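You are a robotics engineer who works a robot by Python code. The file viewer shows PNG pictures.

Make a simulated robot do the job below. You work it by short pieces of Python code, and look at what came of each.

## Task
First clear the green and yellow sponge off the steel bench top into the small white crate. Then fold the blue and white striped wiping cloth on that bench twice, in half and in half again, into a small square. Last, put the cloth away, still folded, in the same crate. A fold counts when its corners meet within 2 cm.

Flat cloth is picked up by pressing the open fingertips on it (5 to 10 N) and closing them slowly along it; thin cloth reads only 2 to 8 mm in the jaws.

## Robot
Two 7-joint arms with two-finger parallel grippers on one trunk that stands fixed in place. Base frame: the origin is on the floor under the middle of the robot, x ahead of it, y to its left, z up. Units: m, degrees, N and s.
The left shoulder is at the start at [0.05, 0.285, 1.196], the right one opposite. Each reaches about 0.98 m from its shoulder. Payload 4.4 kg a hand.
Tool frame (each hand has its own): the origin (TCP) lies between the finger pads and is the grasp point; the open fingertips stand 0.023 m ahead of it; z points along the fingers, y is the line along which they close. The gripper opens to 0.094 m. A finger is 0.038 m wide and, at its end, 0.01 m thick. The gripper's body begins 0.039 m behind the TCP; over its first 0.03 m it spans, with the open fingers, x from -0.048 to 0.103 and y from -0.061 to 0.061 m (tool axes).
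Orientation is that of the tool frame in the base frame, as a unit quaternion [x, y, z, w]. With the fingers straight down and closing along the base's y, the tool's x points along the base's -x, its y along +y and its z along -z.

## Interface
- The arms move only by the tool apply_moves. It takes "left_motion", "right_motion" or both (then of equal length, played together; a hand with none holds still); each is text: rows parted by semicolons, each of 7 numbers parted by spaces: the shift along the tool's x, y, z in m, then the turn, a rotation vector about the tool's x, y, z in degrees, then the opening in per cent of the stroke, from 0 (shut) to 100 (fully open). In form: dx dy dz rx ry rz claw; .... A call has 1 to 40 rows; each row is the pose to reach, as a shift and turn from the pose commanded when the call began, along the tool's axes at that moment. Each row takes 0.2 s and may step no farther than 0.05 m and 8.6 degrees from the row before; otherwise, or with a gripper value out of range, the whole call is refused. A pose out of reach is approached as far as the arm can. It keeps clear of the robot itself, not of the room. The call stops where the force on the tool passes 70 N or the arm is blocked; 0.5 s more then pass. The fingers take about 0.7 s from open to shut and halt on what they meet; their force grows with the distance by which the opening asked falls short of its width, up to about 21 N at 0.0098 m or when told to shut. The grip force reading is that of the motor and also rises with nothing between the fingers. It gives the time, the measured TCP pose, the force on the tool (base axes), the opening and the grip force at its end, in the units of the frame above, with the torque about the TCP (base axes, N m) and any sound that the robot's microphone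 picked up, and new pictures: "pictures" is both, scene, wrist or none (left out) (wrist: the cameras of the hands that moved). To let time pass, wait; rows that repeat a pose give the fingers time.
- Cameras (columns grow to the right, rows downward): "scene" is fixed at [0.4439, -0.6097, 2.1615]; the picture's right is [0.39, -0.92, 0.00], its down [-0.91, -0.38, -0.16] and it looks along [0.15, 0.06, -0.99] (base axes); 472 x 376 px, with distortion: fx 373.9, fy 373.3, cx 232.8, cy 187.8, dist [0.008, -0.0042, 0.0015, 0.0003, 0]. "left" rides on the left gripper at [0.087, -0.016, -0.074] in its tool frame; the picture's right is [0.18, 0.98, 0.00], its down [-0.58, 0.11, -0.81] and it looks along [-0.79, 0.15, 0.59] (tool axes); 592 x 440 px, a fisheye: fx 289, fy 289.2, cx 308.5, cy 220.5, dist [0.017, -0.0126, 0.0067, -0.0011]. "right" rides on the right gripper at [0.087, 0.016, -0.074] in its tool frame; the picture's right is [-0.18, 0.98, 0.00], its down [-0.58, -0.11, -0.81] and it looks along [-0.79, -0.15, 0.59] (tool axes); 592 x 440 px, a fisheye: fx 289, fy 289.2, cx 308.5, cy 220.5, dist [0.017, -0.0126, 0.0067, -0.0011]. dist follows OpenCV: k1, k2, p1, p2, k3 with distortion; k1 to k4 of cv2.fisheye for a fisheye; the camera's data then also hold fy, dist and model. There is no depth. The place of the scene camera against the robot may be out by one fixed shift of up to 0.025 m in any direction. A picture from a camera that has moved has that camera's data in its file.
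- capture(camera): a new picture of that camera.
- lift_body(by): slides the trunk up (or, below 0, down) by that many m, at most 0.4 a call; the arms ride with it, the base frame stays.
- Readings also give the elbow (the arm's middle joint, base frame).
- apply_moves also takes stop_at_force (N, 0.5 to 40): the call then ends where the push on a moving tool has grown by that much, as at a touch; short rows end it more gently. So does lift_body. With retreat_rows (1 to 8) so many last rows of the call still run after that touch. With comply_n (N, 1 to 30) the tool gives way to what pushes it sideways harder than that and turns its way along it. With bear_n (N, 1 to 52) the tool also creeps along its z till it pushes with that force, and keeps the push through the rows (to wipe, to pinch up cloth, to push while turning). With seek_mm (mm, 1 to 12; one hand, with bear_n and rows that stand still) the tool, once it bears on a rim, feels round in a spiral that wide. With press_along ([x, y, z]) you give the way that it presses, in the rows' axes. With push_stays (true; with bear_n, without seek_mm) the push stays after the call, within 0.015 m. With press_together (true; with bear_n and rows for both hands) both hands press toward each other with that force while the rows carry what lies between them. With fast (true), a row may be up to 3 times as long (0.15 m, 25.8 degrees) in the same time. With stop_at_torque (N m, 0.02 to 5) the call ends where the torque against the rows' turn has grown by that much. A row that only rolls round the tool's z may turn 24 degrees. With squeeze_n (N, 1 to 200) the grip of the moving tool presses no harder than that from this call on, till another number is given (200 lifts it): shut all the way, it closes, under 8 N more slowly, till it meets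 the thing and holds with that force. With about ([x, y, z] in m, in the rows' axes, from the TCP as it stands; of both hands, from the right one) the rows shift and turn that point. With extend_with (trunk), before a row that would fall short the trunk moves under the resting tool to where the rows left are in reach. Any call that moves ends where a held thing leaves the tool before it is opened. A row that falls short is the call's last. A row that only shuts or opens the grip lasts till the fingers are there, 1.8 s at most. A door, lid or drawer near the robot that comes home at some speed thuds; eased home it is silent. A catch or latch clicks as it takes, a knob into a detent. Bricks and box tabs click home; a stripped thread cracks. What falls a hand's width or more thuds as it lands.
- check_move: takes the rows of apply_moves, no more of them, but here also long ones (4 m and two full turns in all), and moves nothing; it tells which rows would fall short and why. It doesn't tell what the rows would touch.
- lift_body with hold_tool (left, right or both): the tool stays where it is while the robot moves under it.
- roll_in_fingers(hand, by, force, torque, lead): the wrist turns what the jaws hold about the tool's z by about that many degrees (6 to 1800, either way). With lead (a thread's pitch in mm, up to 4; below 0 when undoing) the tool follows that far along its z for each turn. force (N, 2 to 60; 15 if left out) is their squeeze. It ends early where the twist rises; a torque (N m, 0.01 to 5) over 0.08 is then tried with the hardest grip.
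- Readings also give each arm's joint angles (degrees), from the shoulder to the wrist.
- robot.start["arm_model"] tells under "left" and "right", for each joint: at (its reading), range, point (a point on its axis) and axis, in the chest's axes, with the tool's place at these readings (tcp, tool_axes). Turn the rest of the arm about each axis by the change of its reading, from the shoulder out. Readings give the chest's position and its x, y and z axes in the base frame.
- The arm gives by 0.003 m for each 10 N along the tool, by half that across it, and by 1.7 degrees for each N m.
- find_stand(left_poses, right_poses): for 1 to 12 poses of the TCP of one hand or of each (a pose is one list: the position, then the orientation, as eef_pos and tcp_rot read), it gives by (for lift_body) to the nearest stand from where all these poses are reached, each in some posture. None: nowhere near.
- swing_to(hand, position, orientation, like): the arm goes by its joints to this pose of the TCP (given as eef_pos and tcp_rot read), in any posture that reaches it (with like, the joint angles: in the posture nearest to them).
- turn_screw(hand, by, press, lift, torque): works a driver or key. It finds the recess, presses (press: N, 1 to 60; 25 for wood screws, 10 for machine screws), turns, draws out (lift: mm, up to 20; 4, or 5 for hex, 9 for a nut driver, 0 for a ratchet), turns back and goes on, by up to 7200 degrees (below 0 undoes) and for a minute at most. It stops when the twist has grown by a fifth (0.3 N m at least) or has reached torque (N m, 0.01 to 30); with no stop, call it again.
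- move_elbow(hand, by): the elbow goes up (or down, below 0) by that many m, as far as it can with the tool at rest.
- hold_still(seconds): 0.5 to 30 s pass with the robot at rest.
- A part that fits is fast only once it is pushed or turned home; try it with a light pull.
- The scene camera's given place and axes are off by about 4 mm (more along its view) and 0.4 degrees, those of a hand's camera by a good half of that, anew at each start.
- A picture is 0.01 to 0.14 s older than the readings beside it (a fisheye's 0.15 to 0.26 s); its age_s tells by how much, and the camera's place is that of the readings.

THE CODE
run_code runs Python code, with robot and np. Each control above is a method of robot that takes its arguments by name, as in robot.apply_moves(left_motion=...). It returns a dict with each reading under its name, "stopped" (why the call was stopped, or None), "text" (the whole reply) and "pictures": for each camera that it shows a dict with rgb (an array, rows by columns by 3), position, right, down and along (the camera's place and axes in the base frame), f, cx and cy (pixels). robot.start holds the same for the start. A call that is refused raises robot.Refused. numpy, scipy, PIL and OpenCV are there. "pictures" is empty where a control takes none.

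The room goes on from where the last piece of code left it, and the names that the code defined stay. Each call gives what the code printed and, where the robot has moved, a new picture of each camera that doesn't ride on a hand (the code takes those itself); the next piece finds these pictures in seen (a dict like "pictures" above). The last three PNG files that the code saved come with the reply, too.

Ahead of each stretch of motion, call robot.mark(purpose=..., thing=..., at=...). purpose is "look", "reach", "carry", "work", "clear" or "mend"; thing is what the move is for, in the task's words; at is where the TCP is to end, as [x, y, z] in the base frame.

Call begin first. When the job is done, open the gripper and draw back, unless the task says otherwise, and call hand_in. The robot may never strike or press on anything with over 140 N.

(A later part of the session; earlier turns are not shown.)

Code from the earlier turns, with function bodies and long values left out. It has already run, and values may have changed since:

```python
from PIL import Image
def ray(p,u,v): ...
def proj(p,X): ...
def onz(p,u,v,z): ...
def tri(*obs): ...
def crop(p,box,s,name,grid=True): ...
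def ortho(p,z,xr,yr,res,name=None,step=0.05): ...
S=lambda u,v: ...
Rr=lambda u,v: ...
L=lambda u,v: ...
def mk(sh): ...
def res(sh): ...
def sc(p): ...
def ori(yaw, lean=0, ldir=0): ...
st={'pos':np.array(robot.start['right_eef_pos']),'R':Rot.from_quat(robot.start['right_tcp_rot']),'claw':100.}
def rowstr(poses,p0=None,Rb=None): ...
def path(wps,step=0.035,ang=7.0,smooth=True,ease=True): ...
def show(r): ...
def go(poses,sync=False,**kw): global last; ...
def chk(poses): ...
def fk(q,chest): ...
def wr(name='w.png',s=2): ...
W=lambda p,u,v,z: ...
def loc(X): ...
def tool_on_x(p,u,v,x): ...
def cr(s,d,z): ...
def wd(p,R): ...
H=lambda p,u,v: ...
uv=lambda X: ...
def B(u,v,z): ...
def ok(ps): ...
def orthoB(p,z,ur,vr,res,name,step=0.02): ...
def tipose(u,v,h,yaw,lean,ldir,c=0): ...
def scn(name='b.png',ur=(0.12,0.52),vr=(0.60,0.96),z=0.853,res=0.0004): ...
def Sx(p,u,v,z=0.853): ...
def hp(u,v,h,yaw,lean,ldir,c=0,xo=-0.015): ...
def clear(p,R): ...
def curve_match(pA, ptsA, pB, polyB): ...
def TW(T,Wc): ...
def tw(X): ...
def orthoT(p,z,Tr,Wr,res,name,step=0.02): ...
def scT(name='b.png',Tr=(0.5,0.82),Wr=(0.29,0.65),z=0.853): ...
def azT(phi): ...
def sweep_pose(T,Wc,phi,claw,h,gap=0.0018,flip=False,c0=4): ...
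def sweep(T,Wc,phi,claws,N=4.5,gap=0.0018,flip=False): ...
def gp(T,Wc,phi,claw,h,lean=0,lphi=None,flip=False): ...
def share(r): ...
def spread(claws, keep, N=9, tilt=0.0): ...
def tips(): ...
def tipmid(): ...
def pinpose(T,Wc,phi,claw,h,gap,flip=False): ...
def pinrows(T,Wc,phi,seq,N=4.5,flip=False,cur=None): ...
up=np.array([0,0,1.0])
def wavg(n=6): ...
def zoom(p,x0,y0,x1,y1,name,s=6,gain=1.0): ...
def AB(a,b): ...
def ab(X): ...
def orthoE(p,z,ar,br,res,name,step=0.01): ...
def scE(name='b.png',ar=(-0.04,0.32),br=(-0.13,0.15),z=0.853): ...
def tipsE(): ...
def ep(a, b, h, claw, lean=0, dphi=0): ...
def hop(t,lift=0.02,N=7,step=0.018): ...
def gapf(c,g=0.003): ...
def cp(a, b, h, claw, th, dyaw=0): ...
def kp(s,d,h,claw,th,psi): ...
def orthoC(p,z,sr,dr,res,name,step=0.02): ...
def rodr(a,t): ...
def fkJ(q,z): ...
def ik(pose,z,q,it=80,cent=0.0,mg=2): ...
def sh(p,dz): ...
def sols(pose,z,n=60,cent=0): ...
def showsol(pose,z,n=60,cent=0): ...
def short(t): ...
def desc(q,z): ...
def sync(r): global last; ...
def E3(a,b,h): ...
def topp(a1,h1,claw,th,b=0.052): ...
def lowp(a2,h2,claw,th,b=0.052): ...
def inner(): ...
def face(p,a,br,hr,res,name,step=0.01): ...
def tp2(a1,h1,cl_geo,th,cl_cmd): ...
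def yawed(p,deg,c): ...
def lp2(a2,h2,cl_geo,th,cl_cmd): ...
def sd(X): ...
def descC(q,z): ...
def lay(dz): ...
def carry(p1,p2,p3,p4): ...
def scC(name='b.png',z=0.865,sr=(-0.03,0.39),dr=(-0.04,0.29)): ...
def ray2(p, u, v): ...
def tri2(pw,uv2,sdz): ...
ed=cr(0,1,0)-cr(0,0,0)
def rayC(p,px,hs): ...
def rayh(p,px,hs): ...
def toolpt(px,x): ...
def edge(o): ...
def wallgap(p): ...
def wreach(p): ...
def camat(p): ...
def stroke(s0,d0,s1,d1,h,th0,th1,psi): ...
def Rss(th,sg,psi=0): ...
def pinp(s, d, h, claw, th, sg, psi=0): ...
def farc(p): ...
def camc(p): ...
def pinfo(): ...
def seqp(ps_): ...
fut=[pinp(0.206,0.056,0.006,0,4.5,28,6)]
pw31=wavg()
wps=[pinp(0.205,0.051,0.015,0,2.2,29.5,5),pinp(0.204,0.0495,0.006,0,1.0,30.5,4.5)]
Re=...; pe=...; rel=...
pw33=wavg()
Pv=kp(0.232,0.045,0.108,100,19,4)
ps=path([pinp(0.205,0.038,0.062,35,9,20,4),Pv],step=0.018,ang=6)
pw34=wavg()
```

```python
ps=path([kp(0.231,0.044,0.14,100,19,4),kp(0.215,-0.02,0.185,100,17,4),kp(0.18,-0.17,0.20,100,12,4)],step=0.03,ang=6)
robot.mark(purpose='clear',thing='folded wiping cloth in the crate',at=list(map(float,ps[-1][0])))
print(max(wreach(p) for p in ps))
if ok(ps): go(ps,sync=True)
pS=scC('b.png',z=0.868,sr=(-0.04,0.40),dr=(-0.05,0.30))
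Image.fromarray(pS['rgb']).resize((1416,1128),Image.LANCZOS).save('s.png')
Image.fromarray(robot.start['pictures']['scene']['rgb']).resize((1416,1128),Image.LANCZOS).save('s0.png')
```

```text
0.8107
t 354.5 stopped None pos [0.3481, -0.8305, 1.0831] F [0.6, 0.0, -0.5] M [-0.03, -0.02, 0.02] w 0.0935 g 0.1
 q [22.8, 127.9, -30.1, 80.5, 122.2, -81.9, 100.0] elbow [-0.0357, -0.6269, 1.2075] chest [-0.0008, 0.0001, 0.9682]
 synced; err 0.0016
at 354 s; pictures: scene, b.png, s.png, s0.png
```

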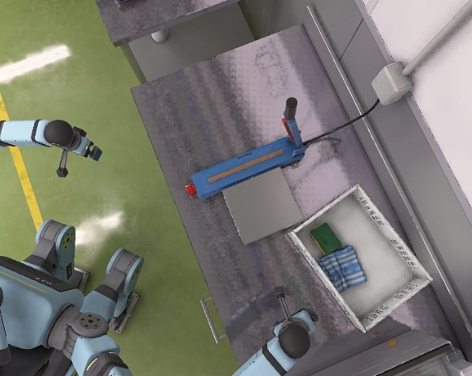

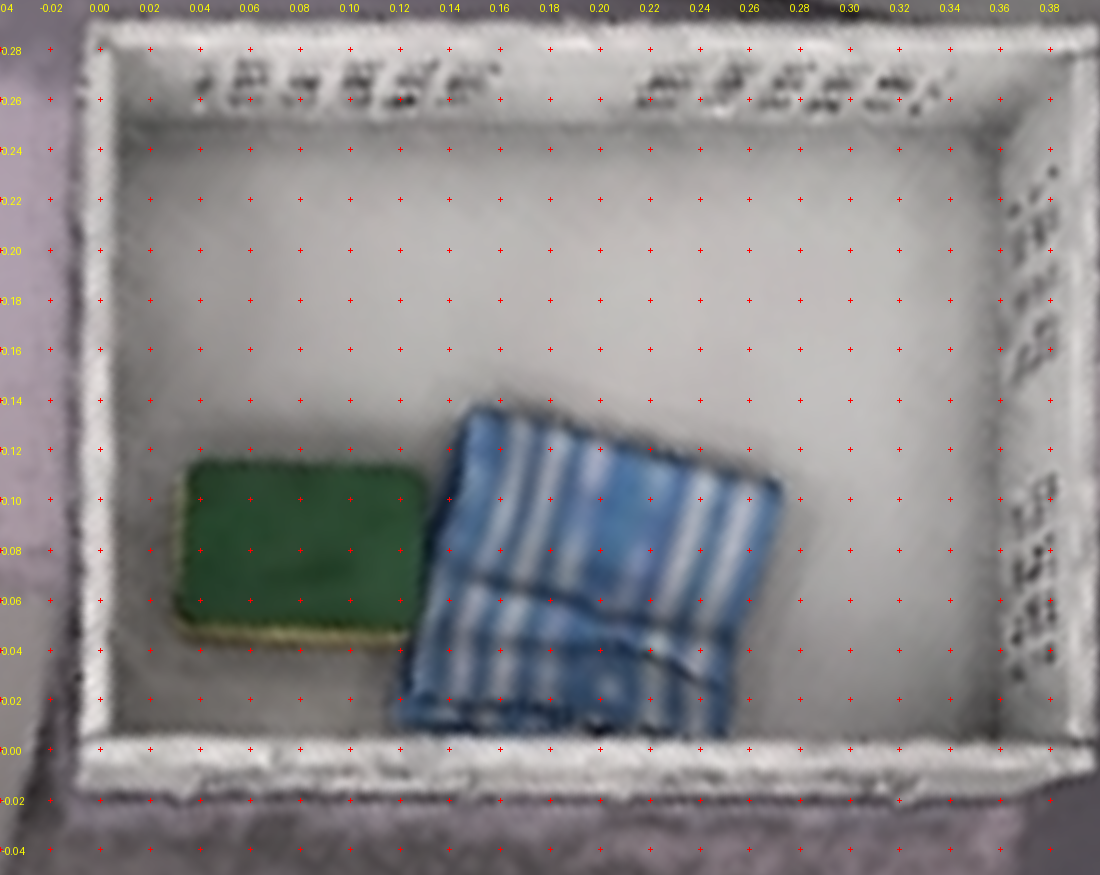

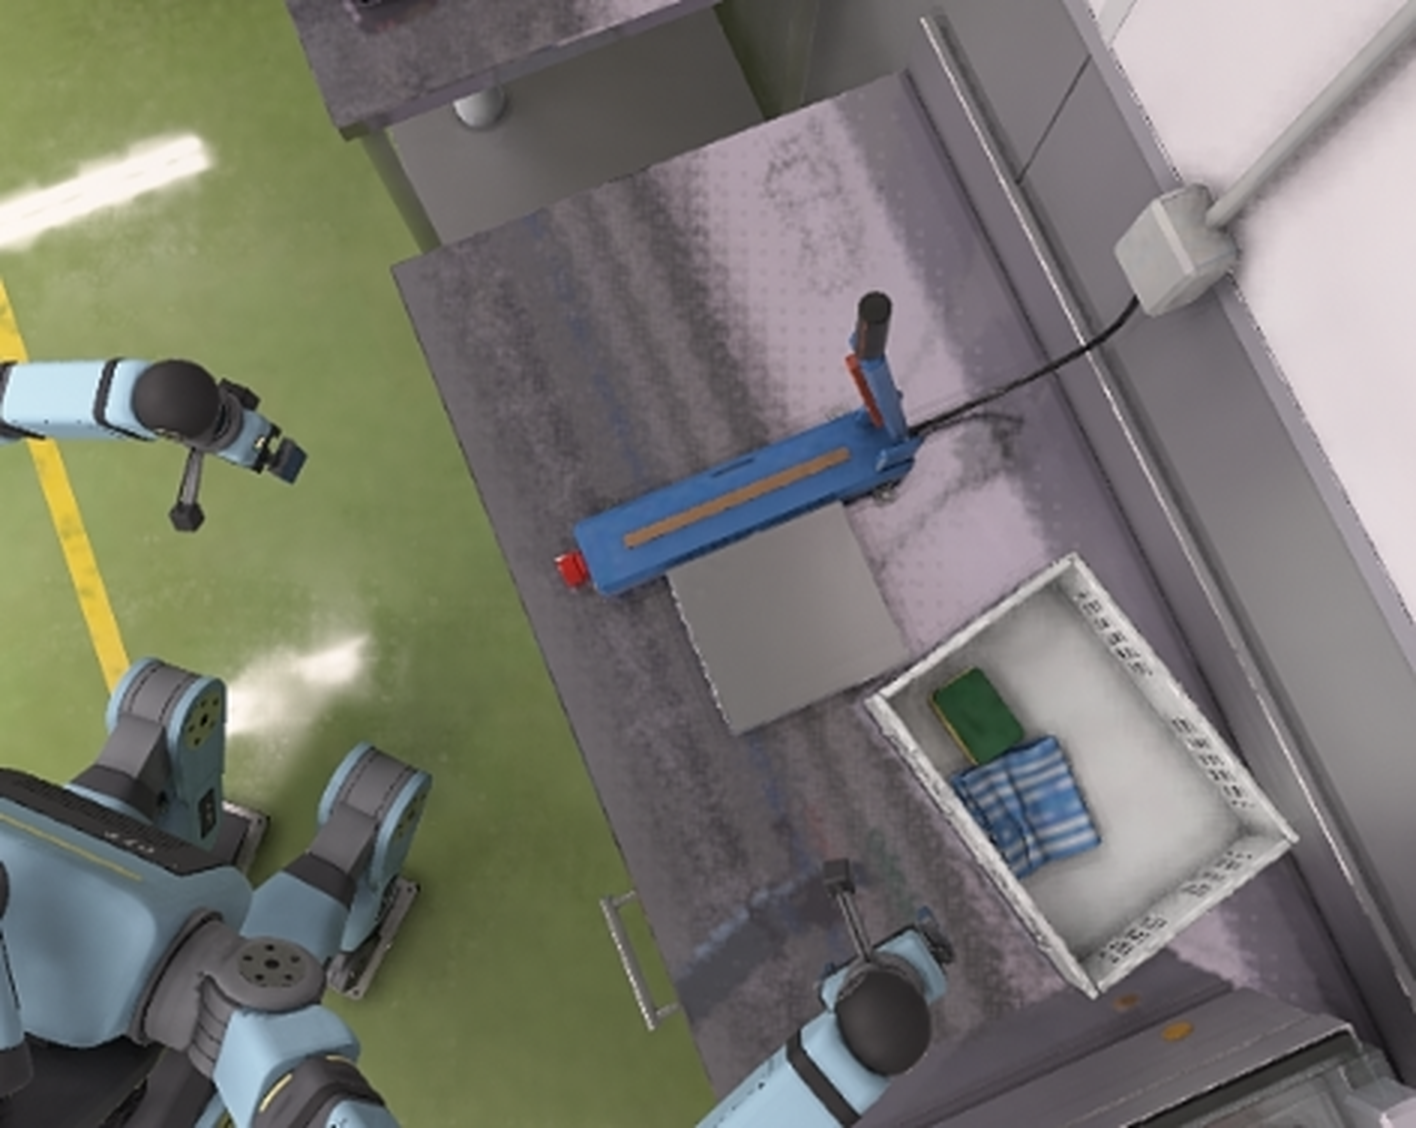

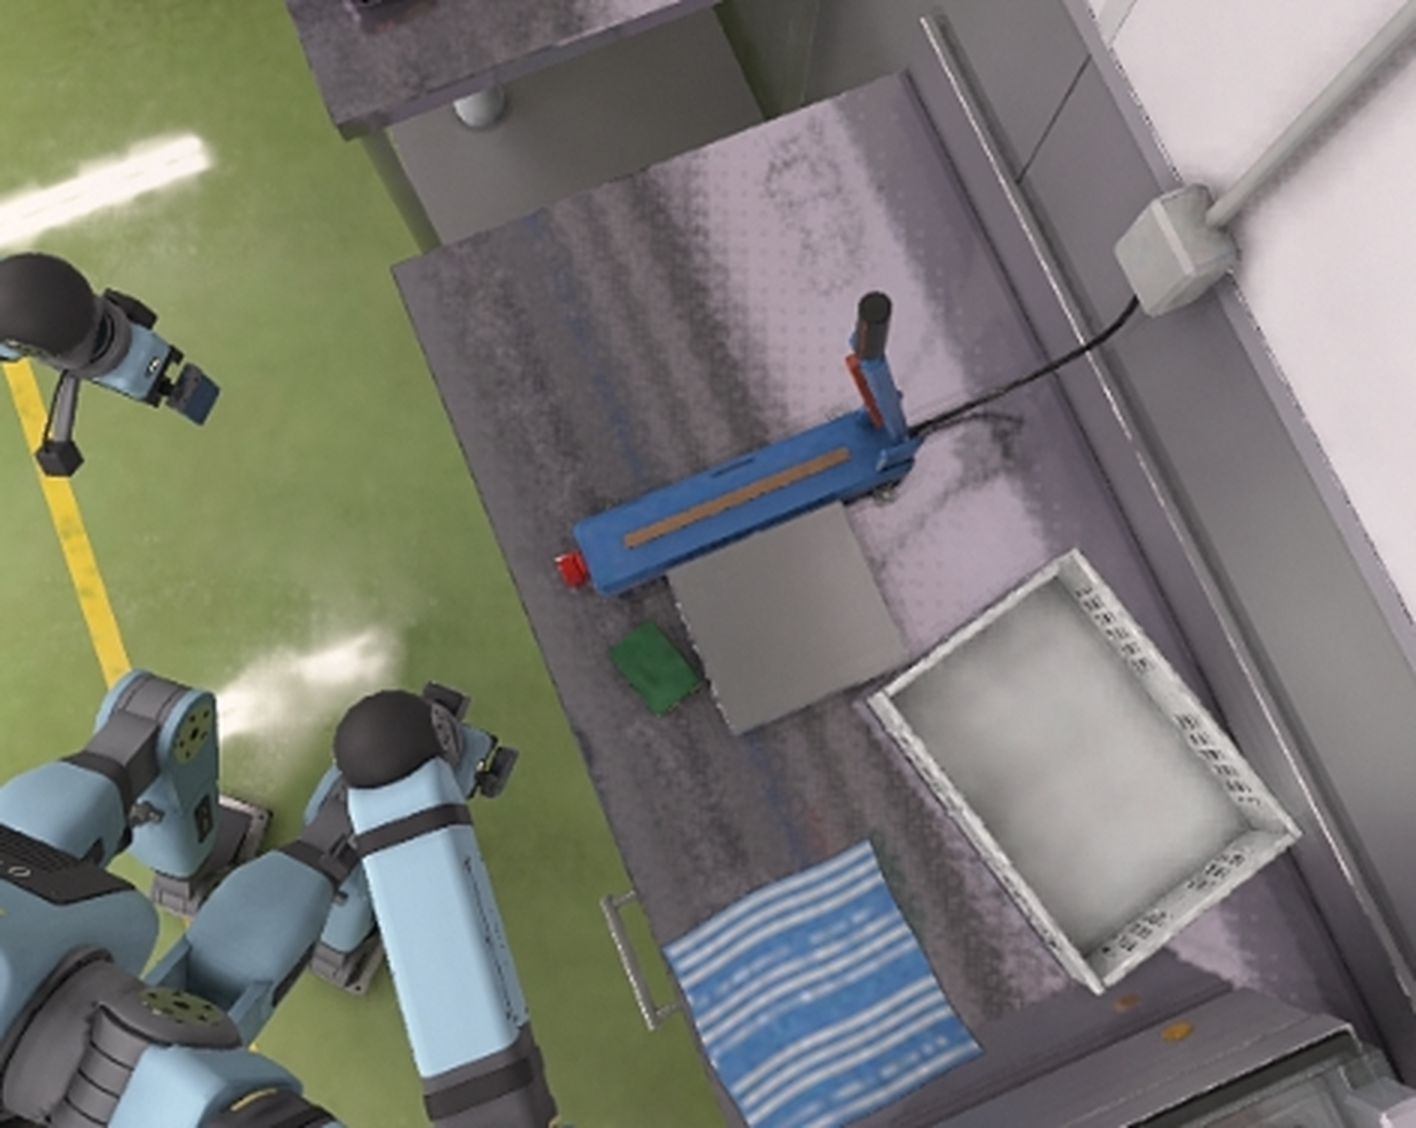

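Request:
hand_in()

```text
Handed in.
```

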